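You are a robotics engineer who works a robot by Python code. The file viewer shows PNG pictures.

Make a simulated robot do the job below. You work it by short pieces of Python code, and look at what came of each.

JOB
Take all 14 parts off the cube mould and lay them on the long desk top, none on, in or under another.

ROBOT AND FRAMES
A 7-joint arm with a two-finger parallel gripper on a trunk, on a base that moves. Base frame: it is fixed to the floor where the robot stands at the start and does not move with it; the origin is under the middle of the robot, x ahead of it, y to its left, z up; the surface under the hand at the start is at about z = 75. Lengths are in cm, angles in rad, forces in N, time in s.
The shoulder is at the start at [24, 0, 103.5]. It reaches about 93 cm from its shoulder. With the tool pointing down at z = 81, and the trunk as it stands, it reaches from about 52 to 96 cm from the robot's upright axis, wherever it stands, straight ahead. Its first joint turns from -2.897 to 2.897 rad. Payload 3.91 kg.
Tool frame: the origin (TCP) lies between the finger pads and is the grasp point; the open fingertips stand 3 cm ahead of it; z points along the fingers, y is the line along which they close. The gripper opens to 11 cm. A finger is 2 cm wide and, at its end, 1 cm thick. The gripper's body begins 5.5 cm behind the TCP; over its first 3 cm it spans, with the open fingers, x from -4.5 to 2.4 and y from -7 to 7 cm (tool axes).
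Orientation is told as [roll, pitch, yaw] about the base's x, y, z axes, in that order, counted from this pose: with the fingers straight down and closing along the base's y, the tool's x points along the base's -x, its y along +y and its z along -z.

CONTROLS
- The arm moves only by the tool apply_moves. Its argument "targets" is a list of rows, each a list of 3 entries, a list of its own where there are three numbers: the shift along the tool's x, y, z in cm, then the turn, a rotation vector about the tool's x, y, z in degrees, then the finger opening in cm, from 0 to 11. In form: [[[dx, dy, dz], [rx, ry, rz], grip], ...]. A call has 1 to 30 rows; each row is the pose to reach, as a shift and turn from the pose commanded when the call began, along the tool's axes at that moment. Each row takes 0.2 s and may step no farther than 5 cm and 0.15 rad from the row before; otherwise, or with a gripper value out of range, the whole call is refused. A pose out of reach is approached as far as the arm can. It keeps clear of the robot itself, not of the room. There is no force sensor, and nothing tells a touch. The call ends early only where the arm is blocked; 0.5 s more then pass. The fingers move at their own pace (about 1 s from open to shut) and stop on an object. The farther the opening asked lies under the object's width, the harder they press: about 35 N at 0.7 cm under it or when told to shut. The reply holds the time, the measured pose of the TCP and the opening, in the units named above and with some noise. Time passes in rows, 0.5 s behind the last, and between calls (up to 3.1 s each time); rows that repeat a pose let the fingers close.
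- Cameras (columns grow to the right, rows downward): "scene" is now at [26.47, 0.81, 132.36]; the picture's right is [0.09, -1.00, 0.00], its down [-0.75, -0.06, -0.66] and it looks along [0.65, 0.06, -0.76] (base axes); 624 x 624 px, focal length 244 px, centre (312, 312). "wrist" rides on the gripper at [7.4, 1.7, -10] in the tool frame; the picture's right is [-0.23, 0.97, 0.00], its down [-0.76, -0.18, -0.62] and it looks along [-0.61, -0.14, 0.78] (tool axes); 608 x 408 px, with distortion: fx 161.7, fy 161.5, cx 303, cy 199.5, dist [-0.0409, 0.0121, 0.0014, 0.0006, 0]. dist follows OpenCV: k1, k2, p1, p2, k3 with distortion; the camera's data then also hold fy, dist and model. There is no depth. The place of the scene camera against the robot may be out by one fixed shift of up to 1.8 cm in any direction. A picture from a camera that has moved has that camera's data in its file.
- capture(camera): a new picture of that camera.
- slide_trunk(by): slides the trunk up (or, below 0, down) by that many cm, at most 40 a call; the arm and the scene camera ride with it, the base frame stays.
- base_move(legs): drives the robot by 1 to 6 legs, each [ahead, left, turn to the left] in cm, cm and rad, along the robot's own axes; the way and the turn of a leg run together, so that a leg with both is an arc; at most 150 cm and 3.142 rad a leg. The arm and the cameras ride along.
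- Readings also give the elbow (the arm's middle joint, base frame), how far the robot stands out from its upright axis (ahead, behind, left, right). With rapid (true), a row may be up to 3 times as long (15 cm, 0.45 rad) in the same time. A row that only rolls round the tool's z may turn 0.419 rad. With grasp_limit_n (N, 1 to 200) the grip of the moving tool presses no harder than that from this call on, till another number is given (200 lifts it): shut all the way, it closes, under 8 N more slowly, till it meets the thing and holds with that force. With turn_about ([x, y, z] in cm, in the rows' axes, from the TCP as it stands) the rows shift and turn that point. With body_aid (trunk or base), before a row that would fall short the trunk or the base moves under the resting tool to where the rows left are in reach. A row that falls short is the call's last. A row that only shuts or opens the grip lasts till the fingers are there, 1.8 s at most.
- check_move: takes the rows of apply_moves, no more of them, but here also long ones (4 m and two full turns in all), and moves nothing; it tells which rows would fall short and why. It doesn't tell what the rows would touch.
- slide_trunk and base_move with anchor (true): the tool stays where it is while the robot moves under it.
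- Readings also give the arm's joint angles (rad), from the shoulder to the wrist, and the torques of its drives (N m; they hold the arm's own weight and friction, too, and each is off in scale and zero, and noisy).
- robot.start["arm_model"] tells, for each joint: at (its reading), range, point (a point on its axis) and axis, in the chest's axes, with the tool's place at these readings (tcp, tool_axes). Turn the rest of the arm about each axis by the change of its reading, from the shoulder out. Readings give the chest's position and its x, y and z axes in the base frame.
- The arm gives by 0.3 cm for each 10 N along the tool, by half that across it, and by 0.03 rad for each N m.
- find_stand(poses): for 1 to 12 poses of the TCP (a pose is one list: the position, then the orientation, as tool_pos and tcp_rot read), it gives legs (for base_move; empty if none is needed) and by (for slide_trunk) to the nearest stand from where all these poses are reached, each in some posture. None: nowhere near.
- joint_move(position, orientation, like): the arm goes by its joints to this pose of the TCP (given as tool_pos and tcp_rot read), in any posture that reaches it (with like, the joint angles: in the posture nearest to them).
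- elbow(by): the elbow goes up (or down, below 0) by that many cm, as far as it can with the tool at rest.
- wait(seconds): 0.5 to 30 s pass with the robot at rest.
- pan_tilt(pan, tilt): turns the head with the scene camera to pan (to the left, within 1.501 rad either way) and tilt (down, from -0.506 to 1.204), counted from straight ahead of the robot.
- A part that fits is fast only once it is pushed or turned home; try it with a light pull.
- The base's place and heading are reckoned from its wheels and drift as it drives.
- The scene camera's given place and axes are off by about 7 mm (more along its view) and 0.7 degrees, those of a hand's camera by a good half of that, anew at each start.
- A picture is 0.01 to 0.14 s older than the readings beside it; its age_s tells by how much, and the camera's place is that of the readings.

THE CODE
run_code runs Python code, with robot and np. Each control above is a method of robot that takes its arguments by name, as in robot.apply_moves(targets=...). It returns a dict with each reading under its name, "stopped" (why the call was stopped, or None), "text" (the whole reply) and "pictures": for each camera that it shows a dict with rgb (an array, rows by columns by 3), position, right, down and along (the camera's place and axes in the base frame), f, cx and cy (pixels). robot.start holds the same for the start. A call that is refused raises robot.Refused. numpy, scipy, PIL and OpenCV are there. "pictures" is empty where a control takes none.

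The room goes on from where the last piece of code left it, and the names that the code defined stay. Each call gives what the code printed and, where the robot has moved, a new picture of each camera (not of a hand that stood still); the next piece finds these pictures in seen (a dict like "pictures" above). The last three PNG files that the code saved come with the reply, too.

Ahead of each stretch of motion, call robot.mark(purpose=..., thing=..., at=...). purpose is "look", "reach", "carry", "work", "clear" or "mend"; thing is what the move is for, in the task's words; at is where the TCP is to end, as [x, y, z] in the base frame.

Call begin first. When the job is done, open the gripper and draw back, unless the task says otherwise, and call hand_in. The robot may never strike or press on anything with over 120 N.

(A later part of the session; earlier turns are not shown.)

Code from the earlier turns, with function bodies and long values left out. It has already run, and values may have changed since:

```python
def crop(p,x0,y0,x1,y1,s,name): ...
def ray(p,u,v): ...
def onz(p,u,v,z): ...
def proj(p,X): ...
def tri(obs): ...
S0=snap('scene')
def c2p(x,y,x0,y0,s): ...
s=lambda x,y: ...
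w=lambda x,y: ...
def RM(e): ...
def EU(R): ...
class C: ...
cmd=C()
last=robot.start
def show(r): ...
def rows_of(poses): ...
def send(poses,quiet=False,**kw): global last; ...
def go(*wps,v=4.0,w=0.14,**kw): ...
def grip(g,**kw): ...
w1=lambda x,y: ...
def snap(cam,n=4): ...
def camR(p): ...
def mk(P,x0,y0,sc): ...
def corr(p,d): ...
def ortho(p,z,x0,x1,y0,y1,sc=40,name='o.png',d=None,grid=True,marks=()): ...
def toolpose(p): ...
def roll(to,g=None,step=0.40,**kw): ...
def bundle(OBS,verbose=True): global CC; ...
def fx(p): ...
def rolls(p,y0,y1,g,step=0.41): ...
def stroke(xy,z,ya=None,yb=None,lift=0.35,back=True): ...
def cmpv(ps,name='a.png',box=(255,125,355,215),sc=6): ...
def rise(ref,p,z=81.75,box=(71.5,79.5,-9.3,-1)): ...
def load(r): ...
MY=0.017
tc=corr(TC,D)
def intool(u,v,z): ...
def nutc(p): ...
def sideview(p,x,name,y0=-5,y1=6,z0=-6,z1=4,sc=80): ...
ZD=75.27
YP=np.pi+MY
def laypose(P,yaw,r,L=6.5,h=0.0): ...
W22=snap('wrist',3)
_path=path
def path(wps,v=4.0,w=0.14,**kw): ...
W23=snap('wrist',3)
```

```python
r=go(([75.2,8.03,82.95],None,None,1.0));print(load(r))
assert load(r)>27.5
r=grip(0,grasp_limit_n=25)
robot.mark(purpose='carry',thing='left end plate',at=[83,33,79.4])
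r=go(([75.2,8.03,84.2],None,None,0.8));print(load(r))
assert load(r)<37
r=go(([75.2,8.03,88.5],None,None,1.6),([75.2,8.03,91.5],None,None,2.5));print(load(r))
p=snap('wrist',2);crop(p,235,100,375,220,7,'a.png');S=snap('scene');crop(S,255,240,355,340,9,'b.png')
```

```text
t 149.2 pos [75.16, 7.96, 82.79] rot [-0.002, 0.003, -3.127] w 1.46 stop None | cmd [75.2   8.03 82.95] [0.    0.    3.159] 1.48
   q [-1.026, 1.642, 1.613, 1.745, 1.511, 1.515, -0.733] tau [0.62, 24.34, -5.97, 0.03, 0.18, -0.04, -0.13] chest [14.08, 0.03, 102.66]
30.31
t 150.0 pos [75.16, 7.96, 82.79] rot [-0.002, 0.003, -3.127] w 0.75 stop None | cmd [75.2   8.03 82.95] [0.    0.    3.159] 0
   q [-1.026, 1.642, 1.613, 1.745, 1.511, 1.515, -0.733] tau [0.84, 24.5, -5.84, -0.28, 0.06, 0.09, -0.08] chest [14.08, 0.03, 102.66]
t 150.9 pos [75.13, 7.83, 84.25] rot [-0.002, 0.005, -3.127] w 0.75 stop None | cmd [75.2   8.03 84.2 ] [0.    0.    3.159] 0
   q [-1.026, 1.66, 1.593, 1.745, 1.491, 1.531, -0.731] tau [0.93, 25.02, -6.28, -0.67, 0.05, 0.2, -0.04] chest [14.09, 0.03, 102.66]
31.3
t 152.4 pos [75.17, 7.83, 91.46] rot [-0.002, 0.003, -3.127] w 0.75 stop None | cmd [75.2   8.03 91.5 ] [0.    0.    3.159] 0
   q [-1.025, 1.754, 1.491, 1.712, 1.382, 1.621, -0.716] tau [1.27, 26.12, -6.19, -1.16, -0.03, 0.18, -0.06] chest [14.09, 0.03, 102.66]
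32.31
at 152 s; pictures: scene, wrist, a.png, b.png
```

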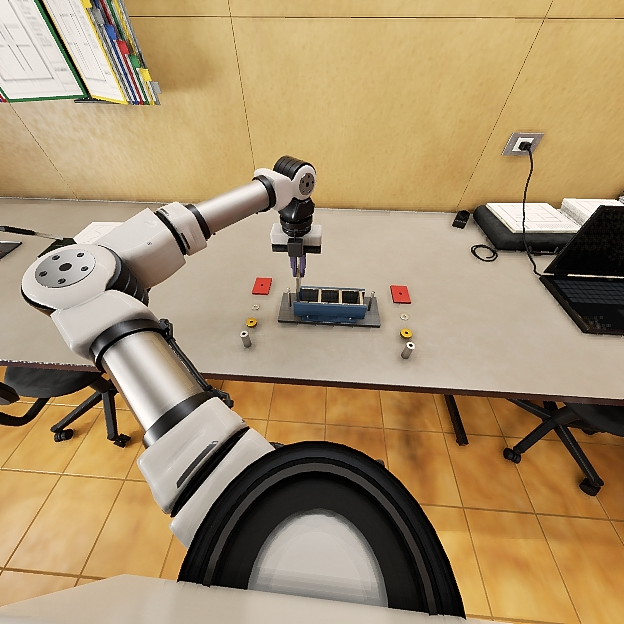

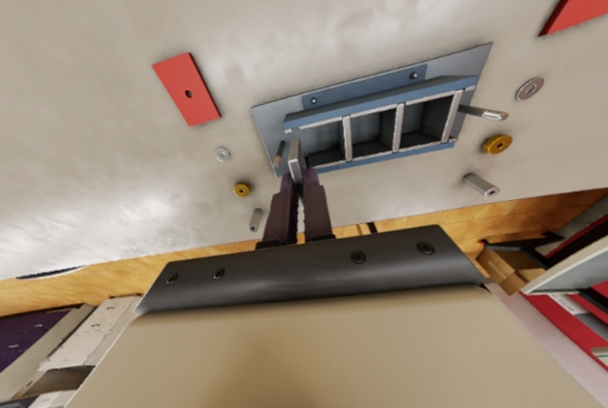

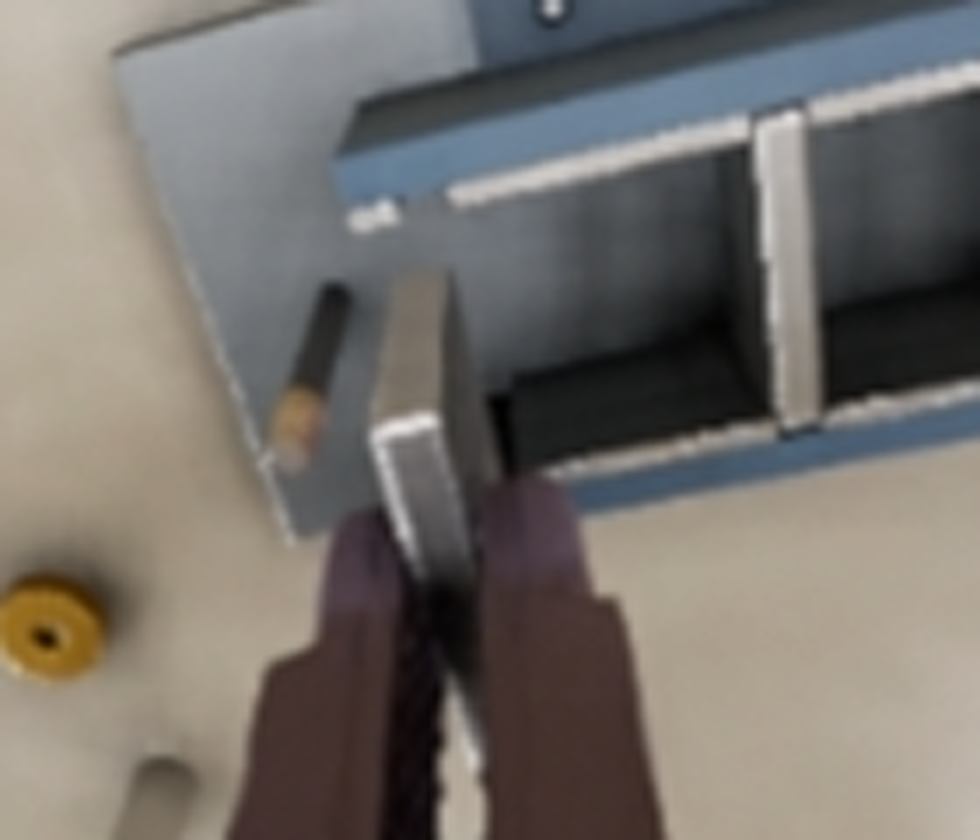

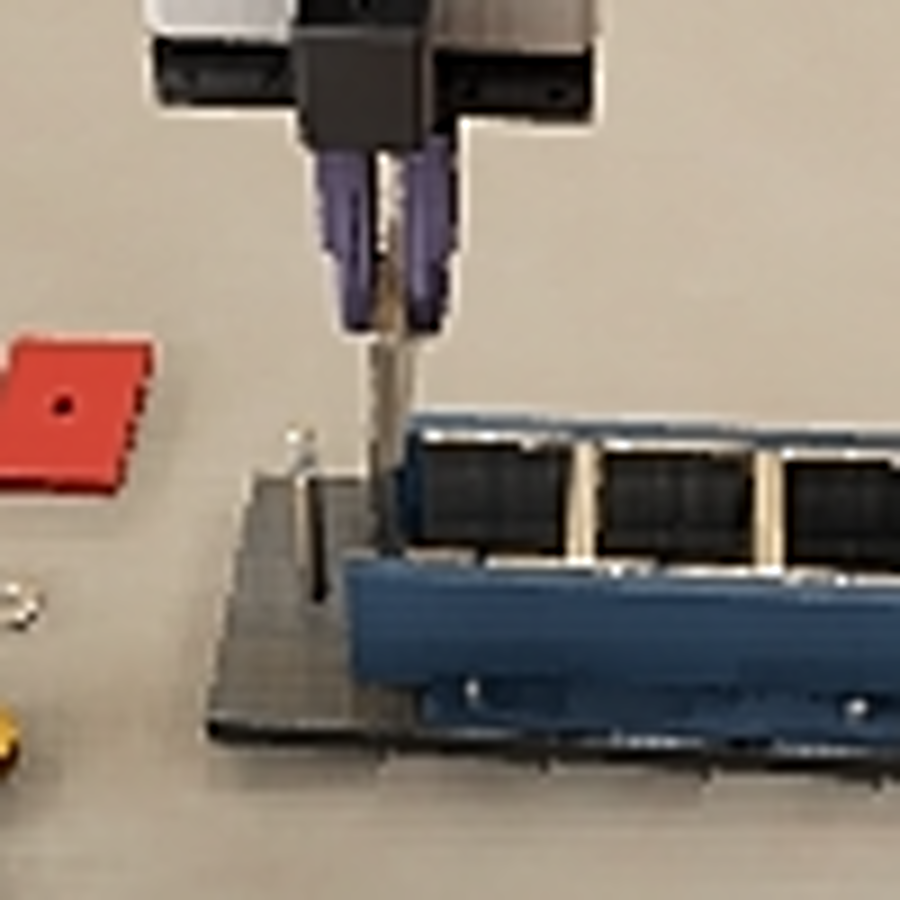

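```python
print([(z,((proj(tc,[2.72,0,z])[0]-[235,100]+.5)*7).round()) for z in(1.3,1.5,1.7,6.3,6.5,6.7)])
pL,eL=laypose([88,33],1.5*np.pi,0.95)
r=go(([78,22,90.5],[0.45,0,3.9],None),(pL+[0,0,5.5],eL,None),(pL+[0,0,2.5],None,None,2.5));print(load(r),r['elbow'])
S=snap('scene');crop(S,150,220,310,350,7,'b.png')
```

```text
[(1.3, array([402., 422.])), (1.5, array([403., 414.])), (1.7, array([404., 406.])), (6.3, array([421., 266.])), (6.5, array([421., 262.])), (6.7, array([422., 257.]))]
t 156.1 pos [82.76, 33.01, 81.82] rot [0.948, 0.002, -1.57] w 0.75 stop None | cmd [82.95 33.   81.88] [0.95  0.    4.712] 0
   q [-1.497, 1.271, 1.52, 1.639, 2.025, 0.702, -1.761] tau [1.46, 24.89, -7.04, 2.95, 0.19, -1.86, 0.0] chest [14.05, -0.0, 102.92]
31.93 [30.03, 33.96, 92.52]
at 156 s; pictures: scene, wrist, b.png
```

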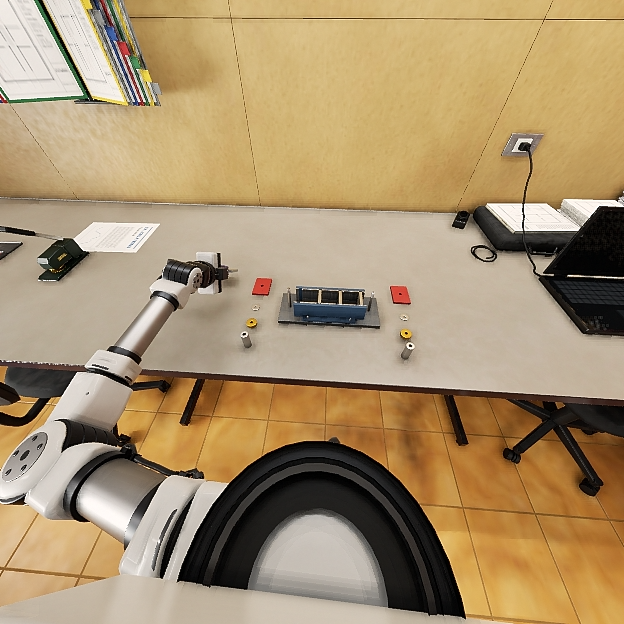

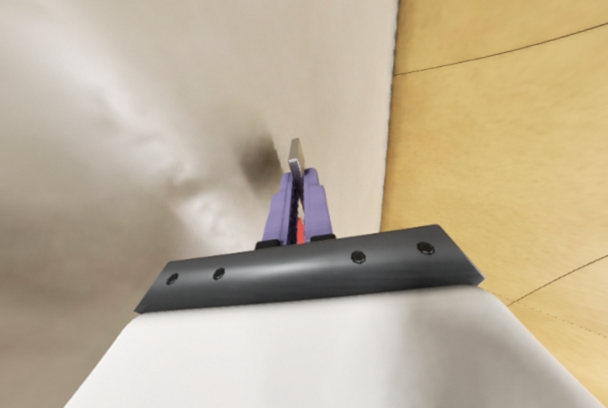

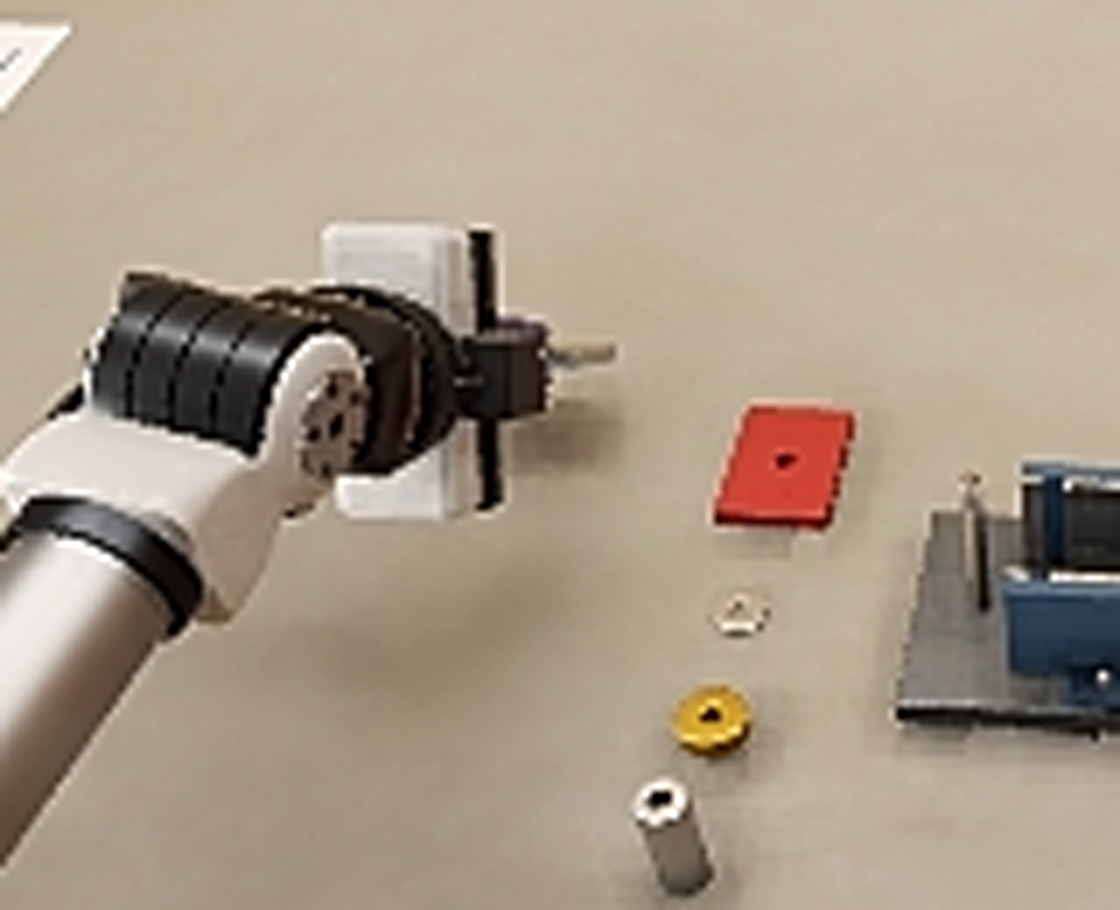

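```python
pL,eL=laypose([88,33],1.5*np.pi,0.95,L=6.25)
r=go((pL+[0,0,0.03],None,None,1.2));print(load(r))
robot.mark(purpose='clear',thing='left end plate',at=list((pL+[-3.5,0,0]).round(1)))
r=grip(2.5)
Wa=snap('wrist',2)
r=go((pL+[-3.5,0,0.05],None,None,1.0));print(load(r))
Wb=snap('wrist',2);cmpv([Wa,Wb],box=(230,90,350,220),sc=5)
S=snap('scene');crop(S,150,220,310,350,7,'b.png')
```

```text
t 157.1 pos [83.01, 32.97, 79.2] rot [0.948, 0.002, -1.57] w 0.75 stop None | cmd [83.15 33.   79.26] [0.95  0.    4.712] 0
   q [-1.491, 1.232, 1.543, 1.611, 2.051, 0.672, -1.744] tau [1.33, 25.34, -6.86, 2.86, 0.33, -1.9, 0.06] chest [14.05, -0.0, 102.91]
32.2
t 157.8 pos [83.04, 33.0, 79.37] rot [0.946, 0.002, -1.572] w 2.46 stop None | cmd [83.15 33.   79.26] [0.95  0.    4.712] 2.5
   q [-1.491, 1.234, 1.541, 1.611, 2.049, 0.674, -1.744] tau [0.47, 24.16, -6.62, 3.18, 0.34, -1.58, -0.13] chest [14.05, -0.0, 102.92]
t 159.2 pos [79.52, 32.95, 79.24] rot [0.948, 0.002, -1.572] w 2.45 stop None | cmd [79.65 33.   79.28] [0.95  0.    4.712] 2.5
   q [-1.593, 1.22, 1.571, 1.721, 2.07, 0.684, -1.756] tau [1.04, 23.07, -6.26, 2.76, 0.18, -1.12, -0.11] chest [13.9, -0.11, 102.83]
29.33
at 159 s; pictures: scene, wrist, a.png, b.png
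```

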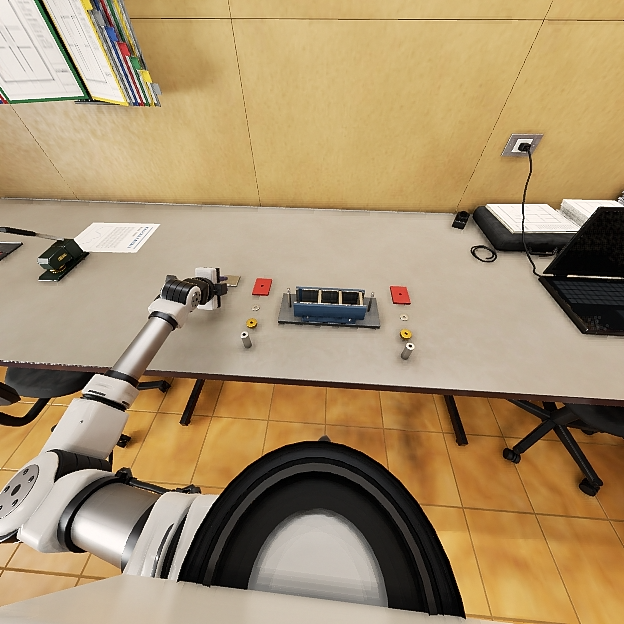

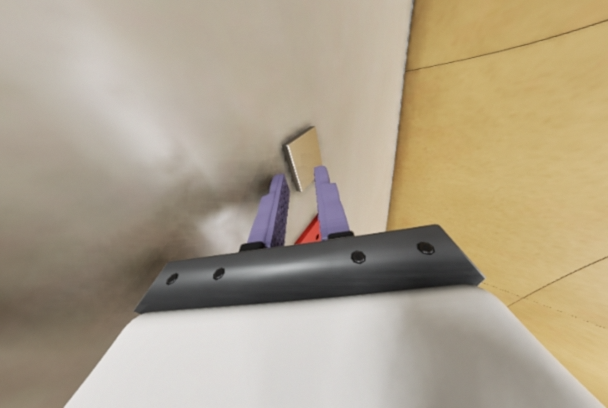

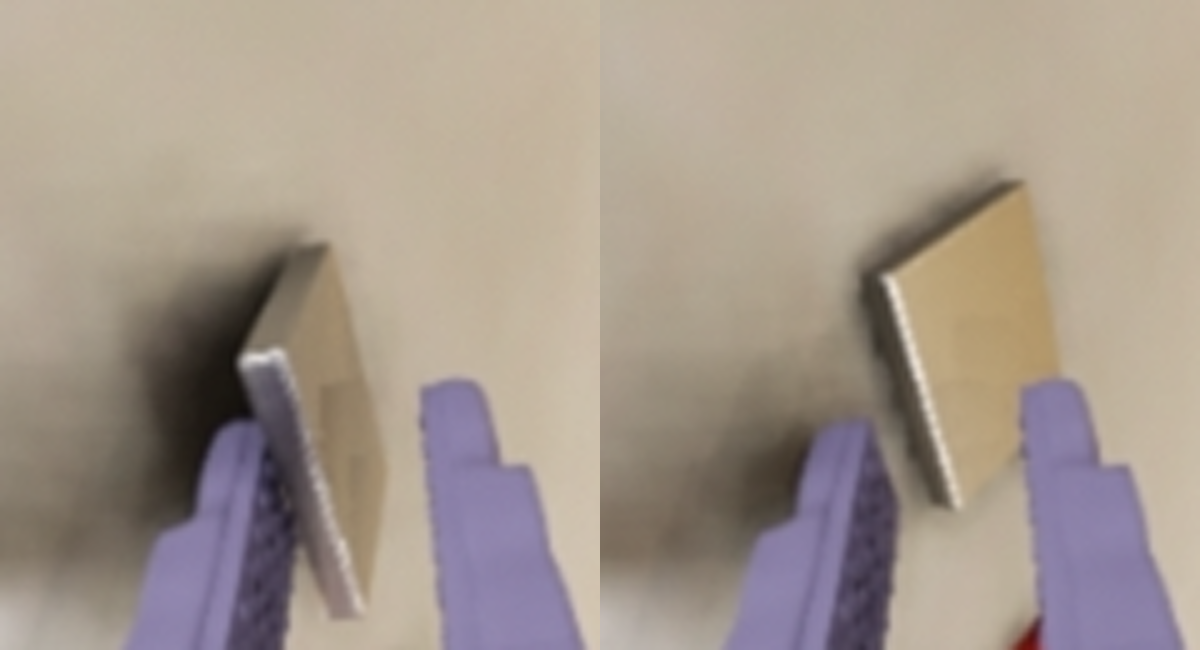

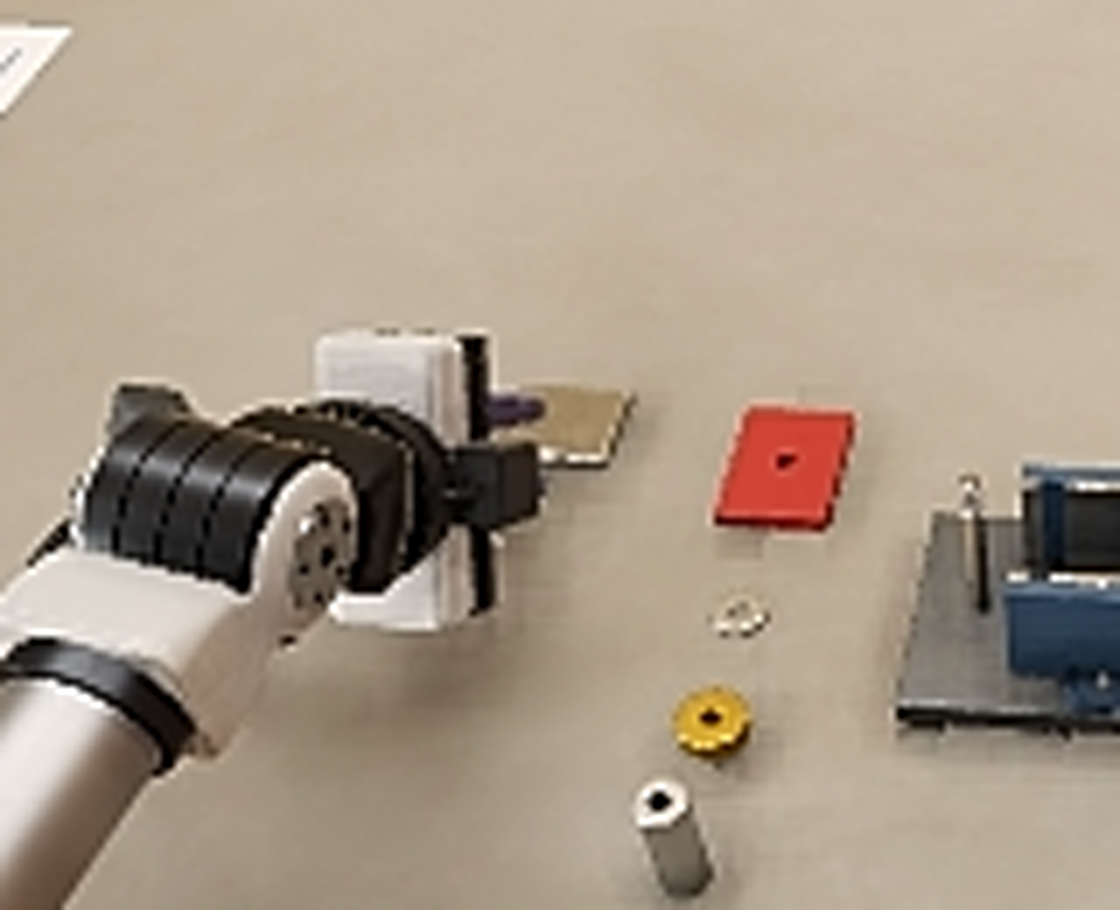

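```python
robot.mark(purpose='reach',thing='left divider',at=[75.3,2.25,82.95])
r=go((cmd.p+[-0.5,0,4.5],None,None,3),([76.5,18,89.5],[0.4,0,3.8],None),([75.3,3.0,89.3],[0,0,YP],None),([75.3,2.25,85.3],None,None,2.5));print(r['elbow'])
W24=snap('wrist',3);print(toolpose(W24),last['width']);_=ortho(W24,81.45,71,80,-2,7,100,'b.png')
```

```text
t 163.0 pos [75.16, 2.27, 85.35] rot [0.002, -0.001, -3.124] w 2.45 stop None | cmd [75.3   2.25 85.3 ] [0.    0.    3.159] 2.5
   q [-0.925, 1.719, 1.618, 1.761, 1.433, 1.497, -0.845] tau [0.61, 23.91, -6.14, -0.39, 0.1, -0.08, -0.13] chest [14.06, -0.02, 102.67]
[48.14, 26.15, 107.94]
(array([75.23,  2.22, 85.21]), array([ 1.3000e-03, -2.5000e-03, -3.1243e+00])) 2.45
at 163 s; pictures: scene, wrist, b.png
```

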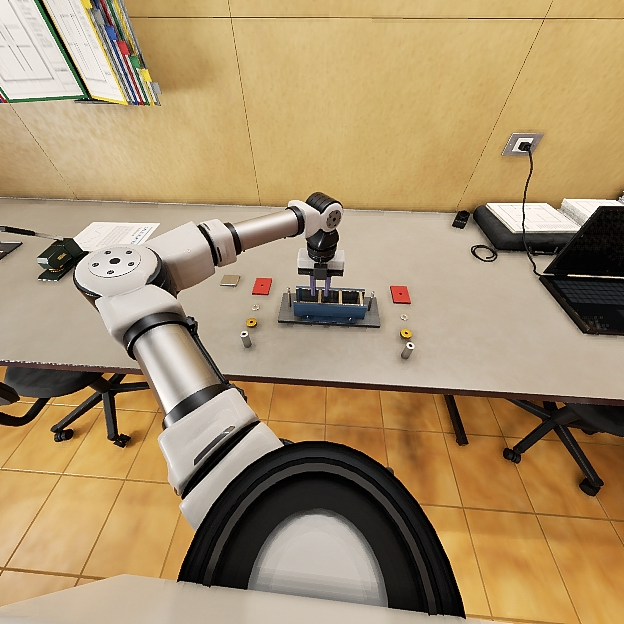

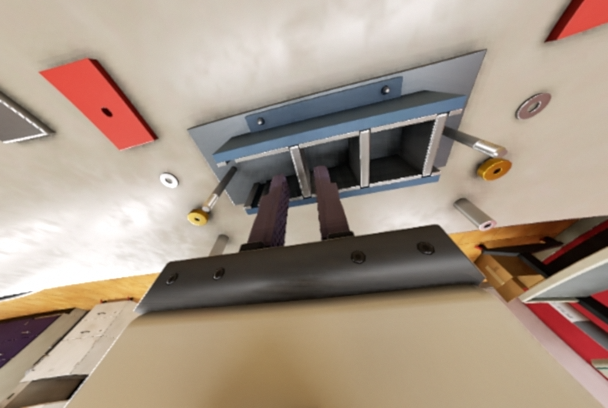

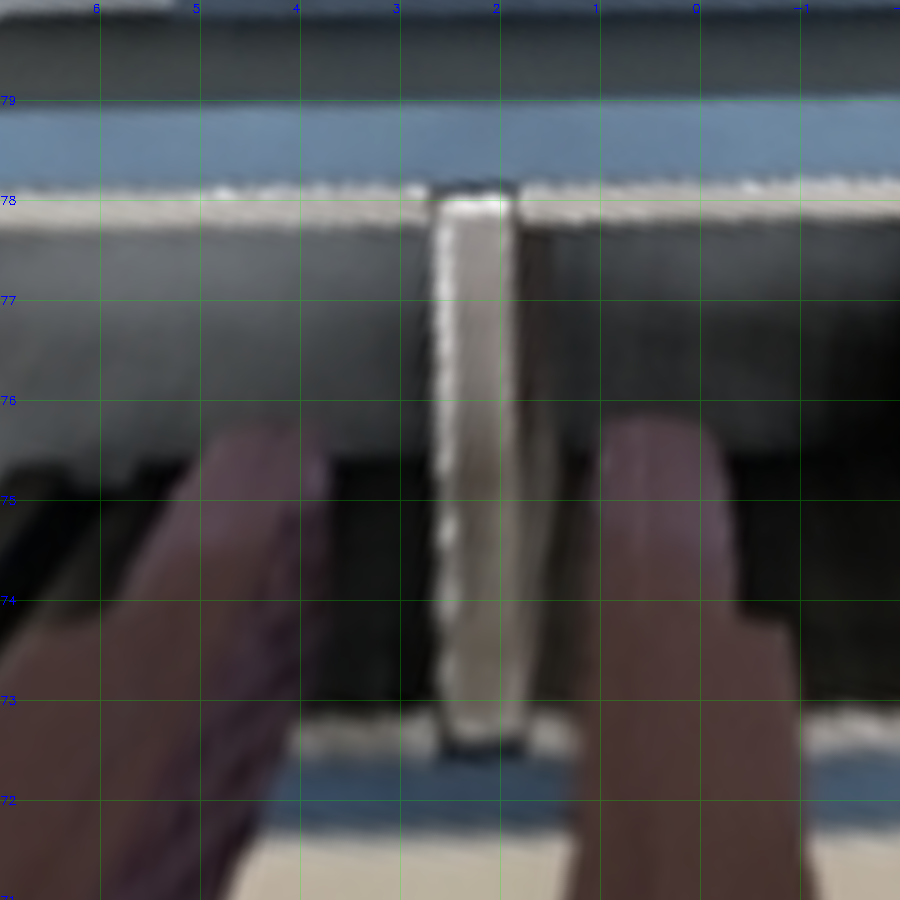

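```python
def pull_plate(xy,name,at):
    r=go((np.r_[xy,82.95],None,None,1.3));print(load(r))
    assert load(r)>27.5
    r=grip(0,grasp_limit_n=25)
    assert 0.5<r['width']<1.0
    robot.mark(purpose='carry',thing=name,at=at)
    r=go((np.r_[xy,84.2],None,None,0.8),(np.r_[xy,88.5],None,None,1.6),(np.r_[xy,91.3],None,None,2.5));print(load(r))
    p=snap('wrist',2);crop(p,235,100,375,220,7,'a.png');return p
p=pull_plate([75.32,2.24],'left divider',[74.2,33,79.3])
```

```text
t 163.9 pos [75.16, 2.28, 82.83] rot [0.002, -0.001, -3.122] w 2.45 stop None | cmd [75.32  2.24 82.95] [0.    0.    3.159] 2.5
   q [-0.922, 1.691, 1.653, 1.763, 1.466, 1.468, -0.848] tau [0.96, 24.25, -6.09, -0.24, 0.15, -0.01, -0.14] chest [14.07, -0.02, 102.66]
30.34
t 165.1 pos [75.16, 2.27, 82.84] rot [0.002, -0.001, -3.122] w 0.74 stop None | cmd [75.32  2.24 82.95] [0.    0.    3.159] 0
   q [-0.922, 1.691, 1.653, 1.763, 1.466, 1.466, -0.848] tau [0.73, 24.05, -5.81, -0.24, 0.07, 0.12, -0.08] chest [14.06, -0.02, 102.67]
t 166.9 pos [75.24, 2.16, 91.4] rot [0.002, -0.001, -3.122] w 0.74 stop None | cmd [75.32  2.24 91.3 ] [0.    0.    3.159] 0
   q [-0.925, 1.782, 1.522, 1.73, 1.351, 1.585, -0.831] tau [1.3, 24.45, -6.15, -1.28, 0.09, 0.13, -0.06] chest [13.99, -0.03, 102.84]
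30.6
at 167 s; pictures: scene, wrist, a.png
```

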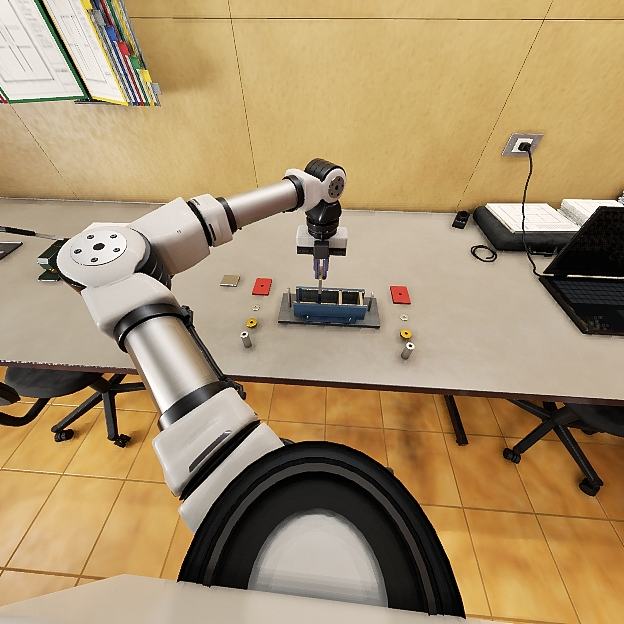

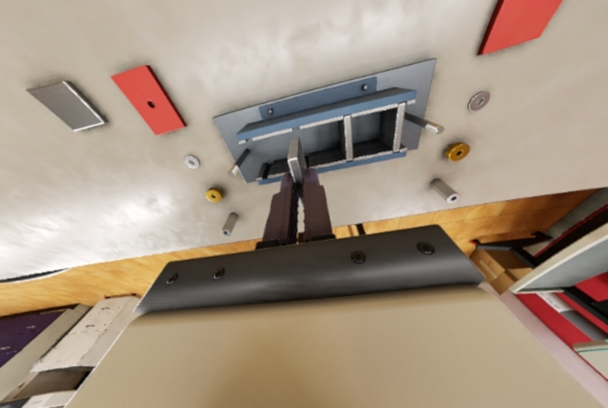

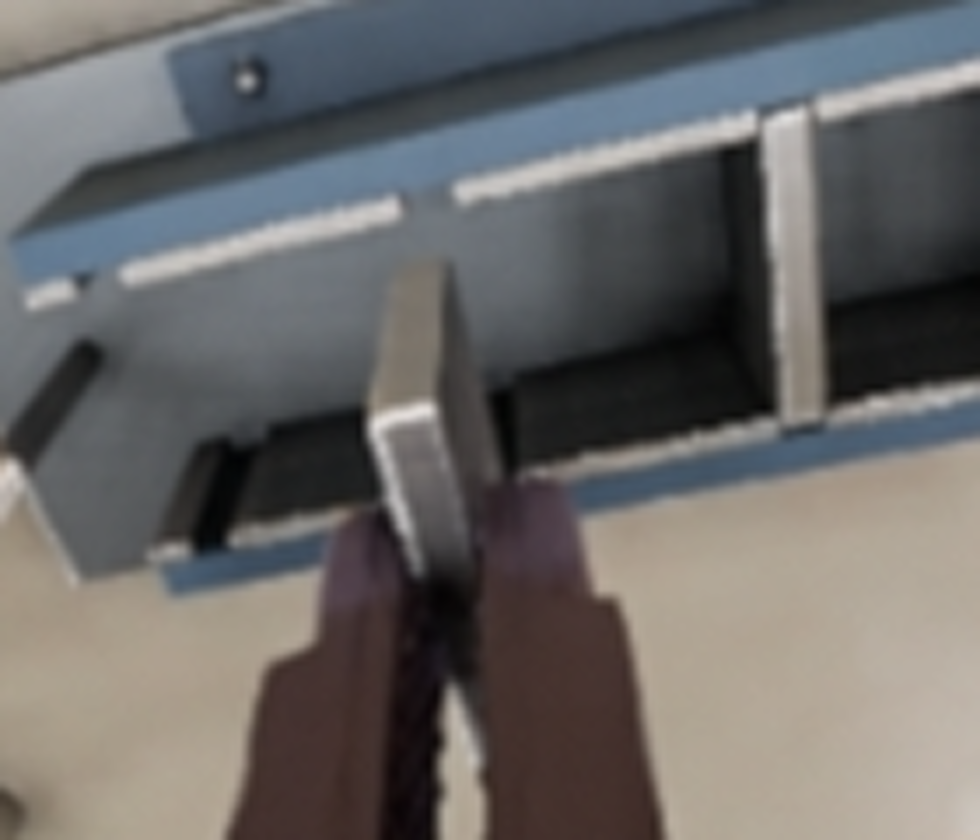

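```python
def lay_plate(P,yaw,rr,mid,name,L=6.35):
    pL,eL=laypose(P,yaw,rr,L=L)
    r=go(mid,(pL+[0,0,5.5],eL,None),(pL+[0,0,1.5],None,None,2.5),(pL+[0,0,0.0],None,None,1.0));print(load(r),r['elbow'])
    robot.mark(purpose='clear',thing=name,at=[float(a) for a in(pL+[-3.5,0,0]).round(1)])
    grip(2.5,quiet=True)
    r=go((pL+[-3.5,0,0.05],None,None,1.0));print(load(r))
    p=snap('wrist',2);crop(p,230,90,350,220,5,'a.png')
lay_plate([79,33],1.5*np.pi,0.95,([75,19,91],[0.4,0,3.8],None),'left divider')
```

```text
t 170.6 pos [74.11, 32.98, 79.31] rot [0.947, 0.002, -1.576] w 0.74 stop None | cmd [74.07 33.   79.29] [0.95  0.    4.712] 0
   q [-1.756, 1.222, 1.621, 1.871, 2.058, 0.686, -1.742] tau [0.99, 21.26, -6.88, 3.21, 0.15, -1.78, 0.01] chest [13.96, 0.1, 103.05]
28.14 [21.41, 33.92, 90.36]
t 172.6 pos [70.42, 32.83, 79.26] rot [0.948, 0.0, -1.567] w 2.45 stop None | cmd [70.57 33.   79.34] [0.95  0.    4.712] 2.5
   q [-1.862, 1.223, 1.653, 1.965, 2.063, 0.689, -1.745] tau [1.32, 20.7, -6.45, 2.72, 0.14, -1.16, -0.02] chest [14.11, -0.11, 102.78]
27.15
at 173 s; pictures: scene, wrist, a.png
```

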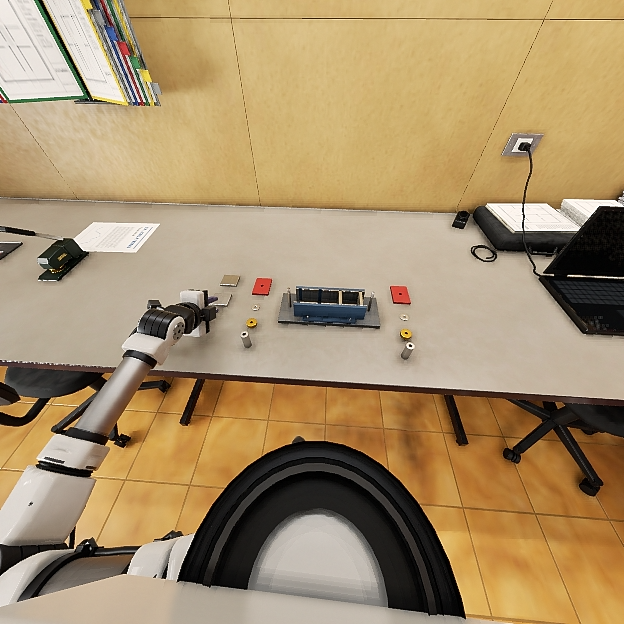

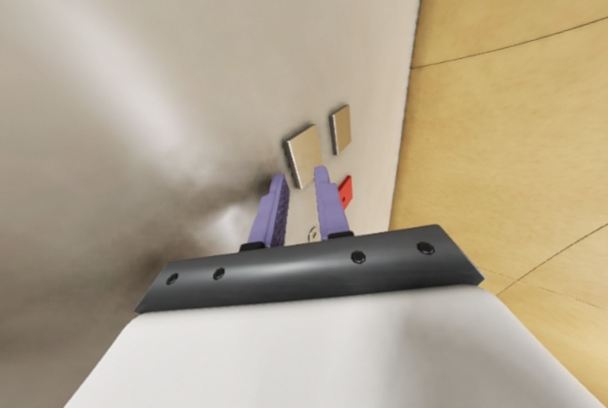

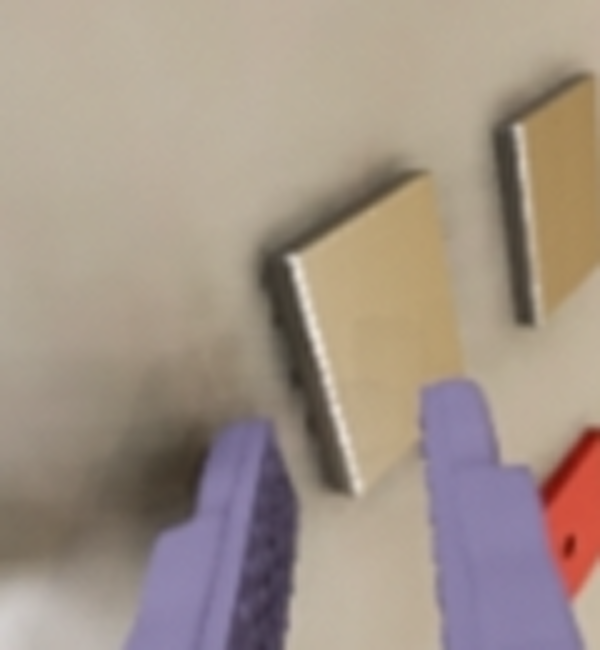

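```python
robot.mark(purpose='reach',thing='right divider',at=[75.4,-3.53,82.95])
r=go((cmd.p+[0,0,6],None,None,3),([73.5,17,90],[0.45,0,3.9],None),([75.4,-2.8,89.3],[0,0,YP],None),([75.4,-3.53,85.3],None,None,2.5));print(r['elbow'])
W25=snap('wrist',3);print(toolpose(W25),last['width']);_=ortho(W25,81.45,71,80,-13,1,80,'b.png')
```

```text
t 176.6 pos [75.21, -3.58, 85.32] rot [0.001, -0.001, -3.125] w 2.45 stop None | cmd [75.4  -3.53 85.3 ] [0.    0.    3.159] 2.5
   q [-0.806, 1.747, 1.644, 1.754, 1.407, 1.468, -0.949] tau [0.92, 23.95, -6.07, -0.77, 0.12, -0.05, -0.17] chest [14.11, -0.11, 102.83]
[51.17, 23.11, 108.79]
(array([75.24, -3.71, 85.39]), array([ 1.200e-03, -4.200e-03, -3.125e+00])) 2.45
at 177 s; pictures: scene, wrist, b.png
```

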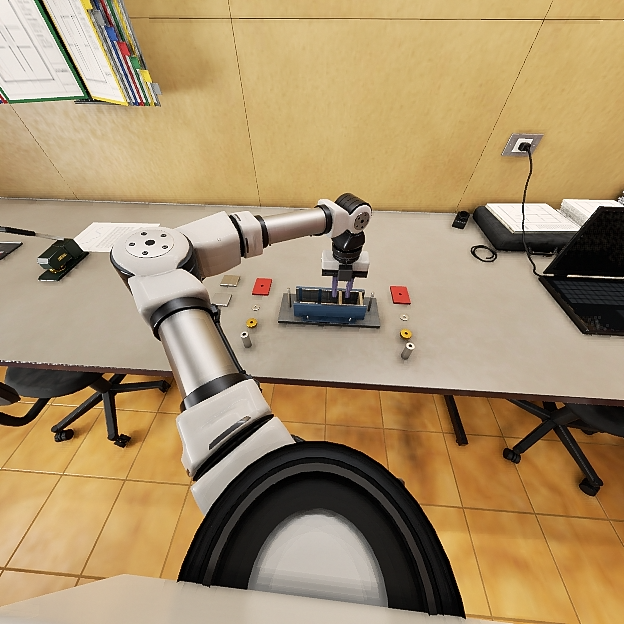

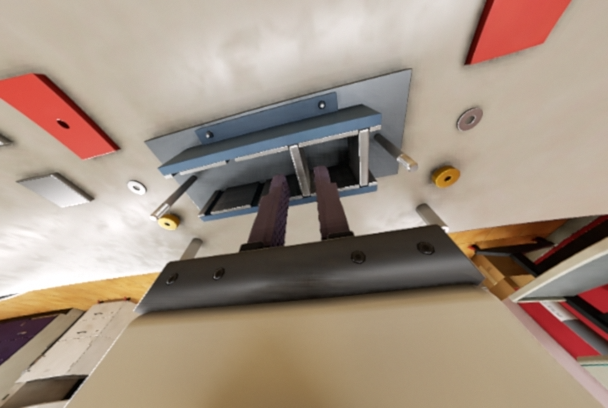

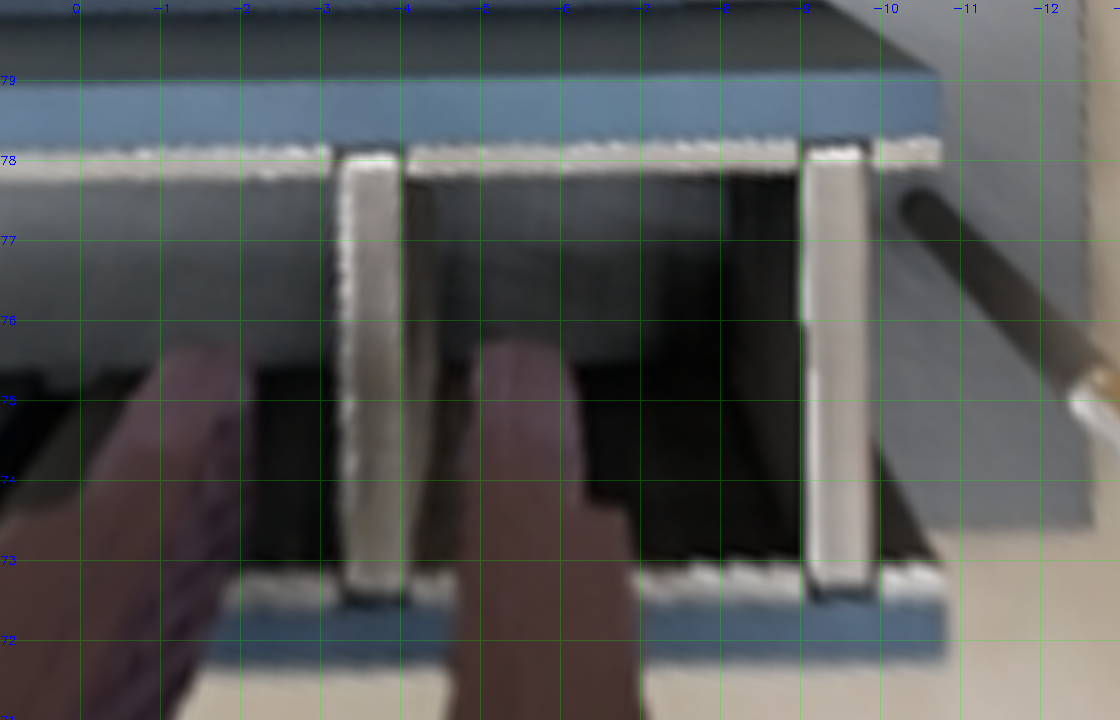

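```python
p=pull_plate([75.48,-3.5],'right divider',[83,-34,79.3])
pL,eL=laypose([88,-34],.5*np.pi,-0.95,L=6.35)
r=go(([78.5,-21,91],[-0.45,0,2.4],None),(pL+[0,0,5.5],eL,None),(pL+[0,0,3],None,None,2.5));print(load(r),r['elbow'])
```

```text
t 177.5 pos [75.42, -3.6, 83.01] rot [0.001, -0.003, -3.125] w 2.45 stop None | cmd [75.48 -3.5  82.95] [0.    0.    3.159] 2.5
   q [-0.801, 1.719, 1.681, 1.751, 1.44, 1.436, -0.951] tau [1.07, 24.38, -6.16, -0.48, 0.16, -0.01, -0.13] chest [14.11, -0.11, 102.83]
30.54
t 179.5 pos [75.42, -3.63, 83.01] rot [0.003, -0.003, -3.125] w 0.77 stop None | cmd [75.48 -3.5  82.95] [0.    0.    3.159] 0
   q [-0.801, 1.717, 1.681, 1.751, 1.44, 1.436, -0.951] tau [0.76, 24.75, -5.93, -0.63, 0.09, 0.08, -0.09] chest [14.11, -0.11, 102.83]
t 181.3 pos [75.32, -3.61, 91.21] rot [0.003, -0.003, -3.125] w 0.77 stop None | cmd [75.48 -3.5  91.3 ] [0.    0.    3.159] 0
   q [-0.808, 1.813, 1.55, 1.717, 1.323, 1.555, -0.927] tau [0.78, 23.87, -5.96, -1.46, 0.18, -0.01, -0.11] chest [13.97, -0.03, 102.79]
29.830000000000002
t 185.1 pos [82.92, -34.02, 82.28] rot [-0.947, 0.005, 1.575] w 0.77 stop None | cmd [ 83.07 -34.    82.29] [-0.95   0.     1.571] 0
   q [-0.028, 1.813, 2.047, 1.609, 2.353, 1.22, -0.344] tau [0.77, 29.19, -5.17, -2.02, 1.45, 0.71, -0.13] chest [13.98, -0.03, 102.78]
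34.36 [59.56, -2.16, 109.58]
at 185 s; pictures: scene, wrist, a.png
```

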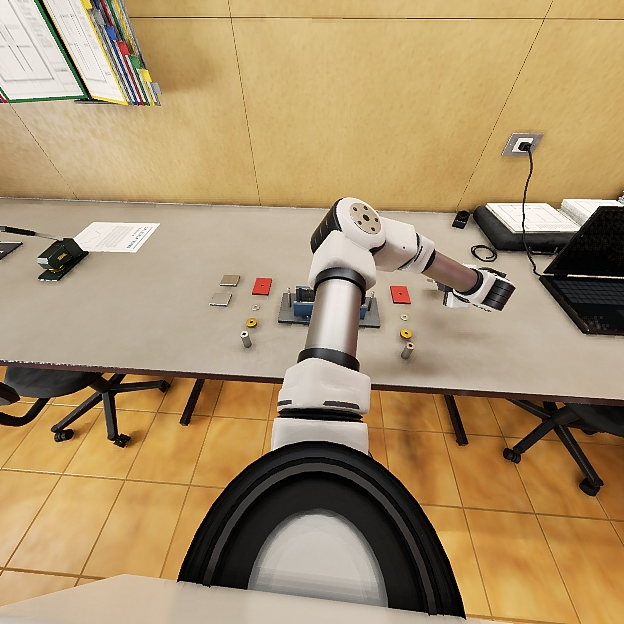

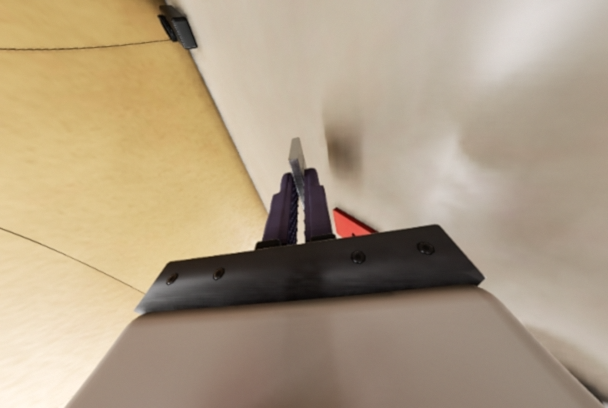

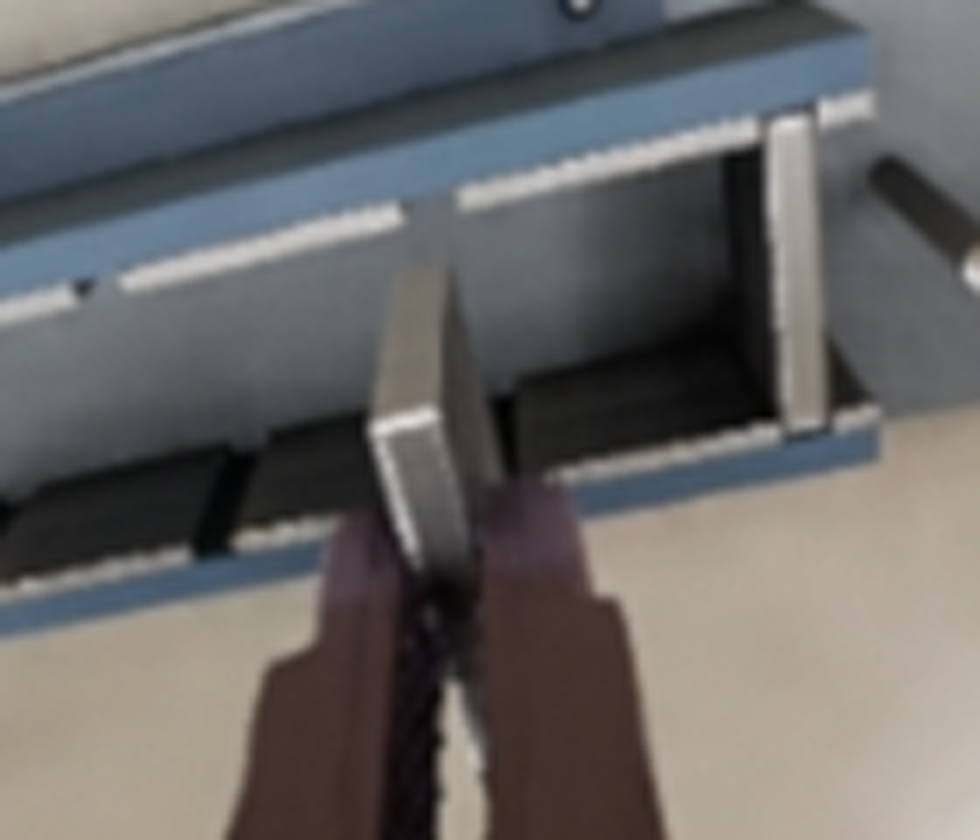

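```python
r=go((pL+[0,0,1.2],None,None,2),(pL,None,None,1.0));print(load(r))
robot.mark(purpose='clear',thing='right divider',at=[79.6,-34,79.3])
grip(2.5,quiet=True)
r=go((pL+[-3.5,0,0.05],None,None,1.0));print(load(r))
p=snap('wrist',2);crop(p,250,90,370,220,5,'a.png')
```

```text
t 186.1 pos [82.98, -33.99, 79.19] rot [-0.947, 0.003, 1.575] w 0.77 stop None | cmd [ 83.07 -34.    79.29] [-0.95   0.     1.571] 0
   q [-0.012, 1.761, 2.079, 1.585, 2.402, 1.213, -0.377] tau [0.44, 29.74, -5.3, -1.62, 1.45, 0.9, -0.14] chest [13.98, -0.03, 102.79]
35.04
t 188.2 pos [79.49, -34.06, 79.24] rot [-0.948, 0.006, 1.566] w 2.45 stop None | cmd [ 79.57 -34.    79.34] [-0.95   0.     1.571] 2.5
   q [-0.023, 1.777, 2.07, 1.698, 2.417, 1.281, -0.436] tau [1.03, 27.26, -5.05, -1.59, 1.0, 0.74, -0.12] chest [13.97, -0.03, 102.79]
32.31
at 188 s; pictures: scene, wrist, a.png
```

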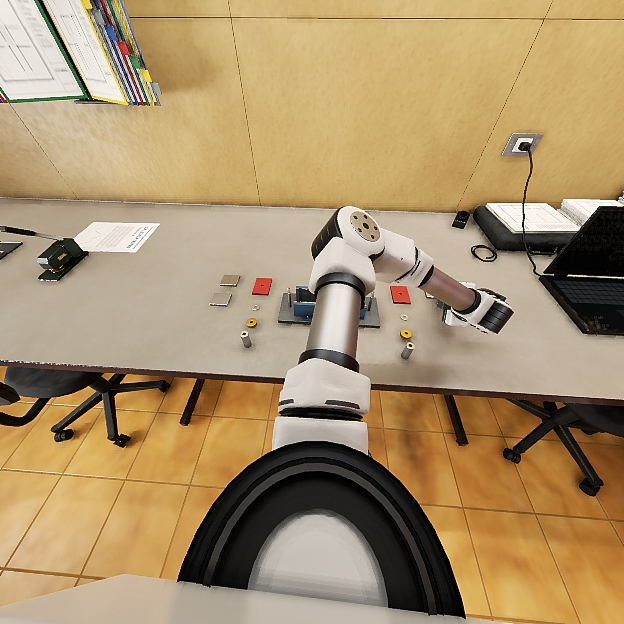

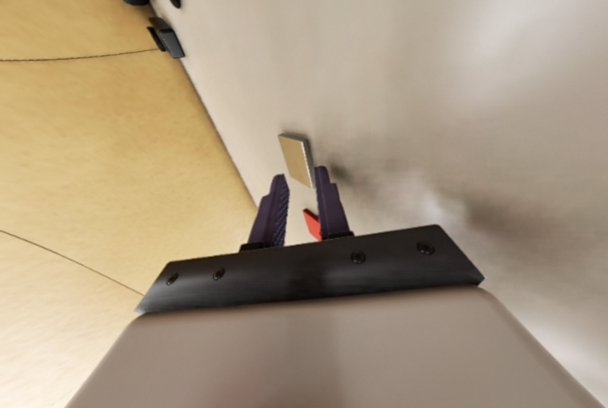

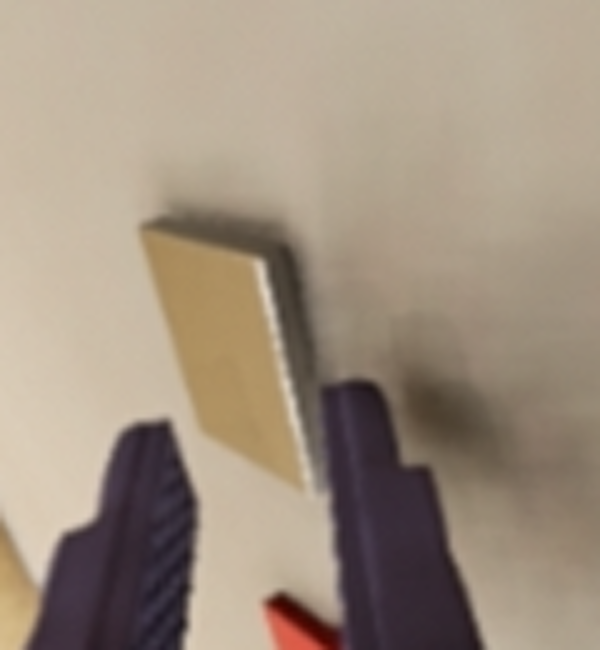

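```python
robot.mark(purpose='reach',thing='right end plate',at=[75.55,-9.3,82.95])
r=go((cmd.p+[0,0,5],None,None,3),([76.5,-22,89.5],[-0.4,0,2.5],1.48),([75.55,-9.25,89.3],[0,0,YP],None),([75.55,-9.25,85.0],None,None,2));print(r['elbow'])
W26=snap('wrist',3);print(toolpose(W26),last['width']);_=ortho(W26,81.45,71,80,-14,-5,100,'b.png')
```

```text
t 192.2 pos [75.59, -9.41, 85.06] rot [0.001, -0.001, -3.128] w 1.52 stop None | cmd [75.55 -9.25 85.  ] [0.    0.    3.159] 1.48
   q [-0.679, 1.696, 1.611, 1.714, 1.45, 1.513, -1.044] tau [0.89, 24.62, -6.14, -0.34, 0.14, 0.0, -0.11] chest [13.97, -0.03, 102.79]
[53.75, 19.42, 107.13]
(array([75.54, -9.26, 84.99]), array([ 1.5000e-03, -1.8000e-03, -3.1263e+00])) 1.52
at 192 s; pictures: scene, wrist, b.png
```

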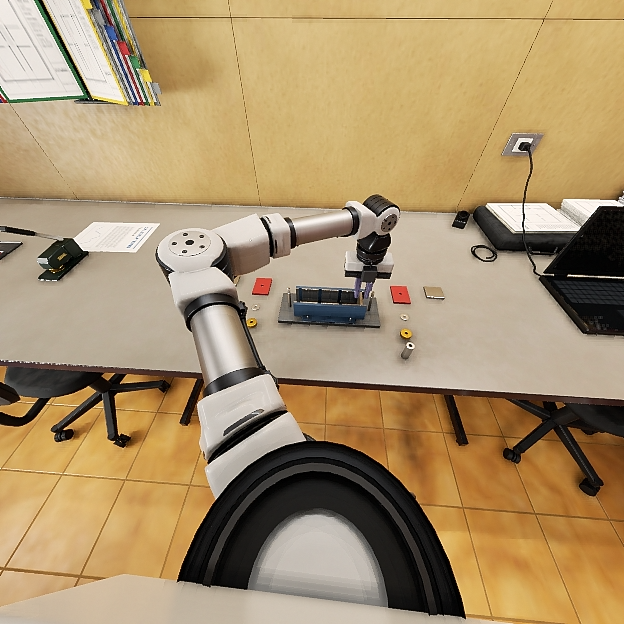

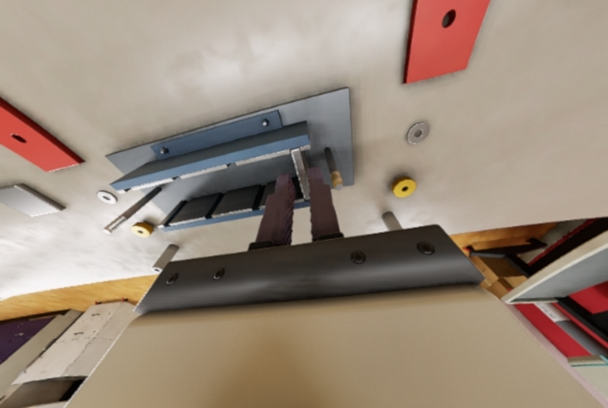

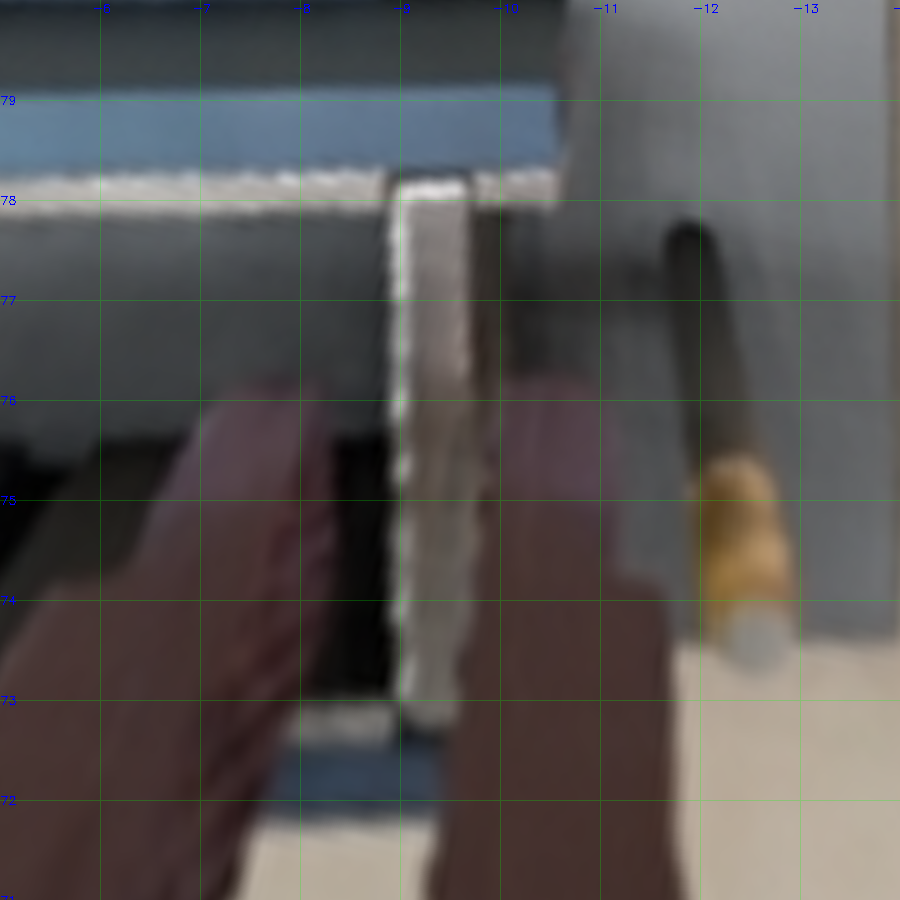

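```python
p=pull_plate([75.5,-9.35],'right end plate',[74.2,-34,79.3])
assert 0.5<last['width']<1.0
pL,eL=laypose([79,-34],.5*np.pi,-0.95,L=6.35)
print(robot.check_move(targets=rows_of(path([([75,-23,91],[-0.45,0,2.4],None),(pL+[0,0,5.5],eL,None),(pL,None,None),(pL+[-3.5,0,0],None,None)])))['text'])
```

```text
t 193.1 pos [75.52, -9.39, 82.9] rot [0.0, -0.001, -3.128] w 1.52 stop None | cmd [75.5  -9.35 82.95] [0.    0.    3.159] 1.48
   q [-0.679, 1.672, 1.641, 1.721, 1.478, 1.487, -1.051] tau [0.78, 24.83, -6.18, -0.19, 0.18, -0.05, -0.11] chest [13.97, -0.03, 102.79]
31.009999999999998
t 194.7 pos [75.57, -9.4, 82.9] rot [0.0, -0.001, -3.128] w 0.79 stop None | cmd [75.5  -9.35 82.95] [0.    0.    3.159] 0
   q [-0.677, 1.674, 1.641, 1.719, 1.478, 1.487, -1.049] tau [0.74, 24.58, -5.78, -0.31, 0.08, 0.05, -0.08] chest [13.97, -0.03, 102.79]
t 196.5 pos [75.52, -9.32, 91.23] rot [0.001, -0.001, -3.128] w 0.79 stop None | cmd [75.5  -9.35 91.3 ] [0.    0.    3.159] 0
   q [-0.681, 1.778, 1.527, 1.689, 1.356, 1.588, -1.028] tau [0.9, 25.86, -6.57, -1.6, -0.02, 0.19, -0.06] chest [13.98, -0.03, 102.78]
32.43
every row is in reach
at 197 s; pictures: scene, wrist, a.png
```

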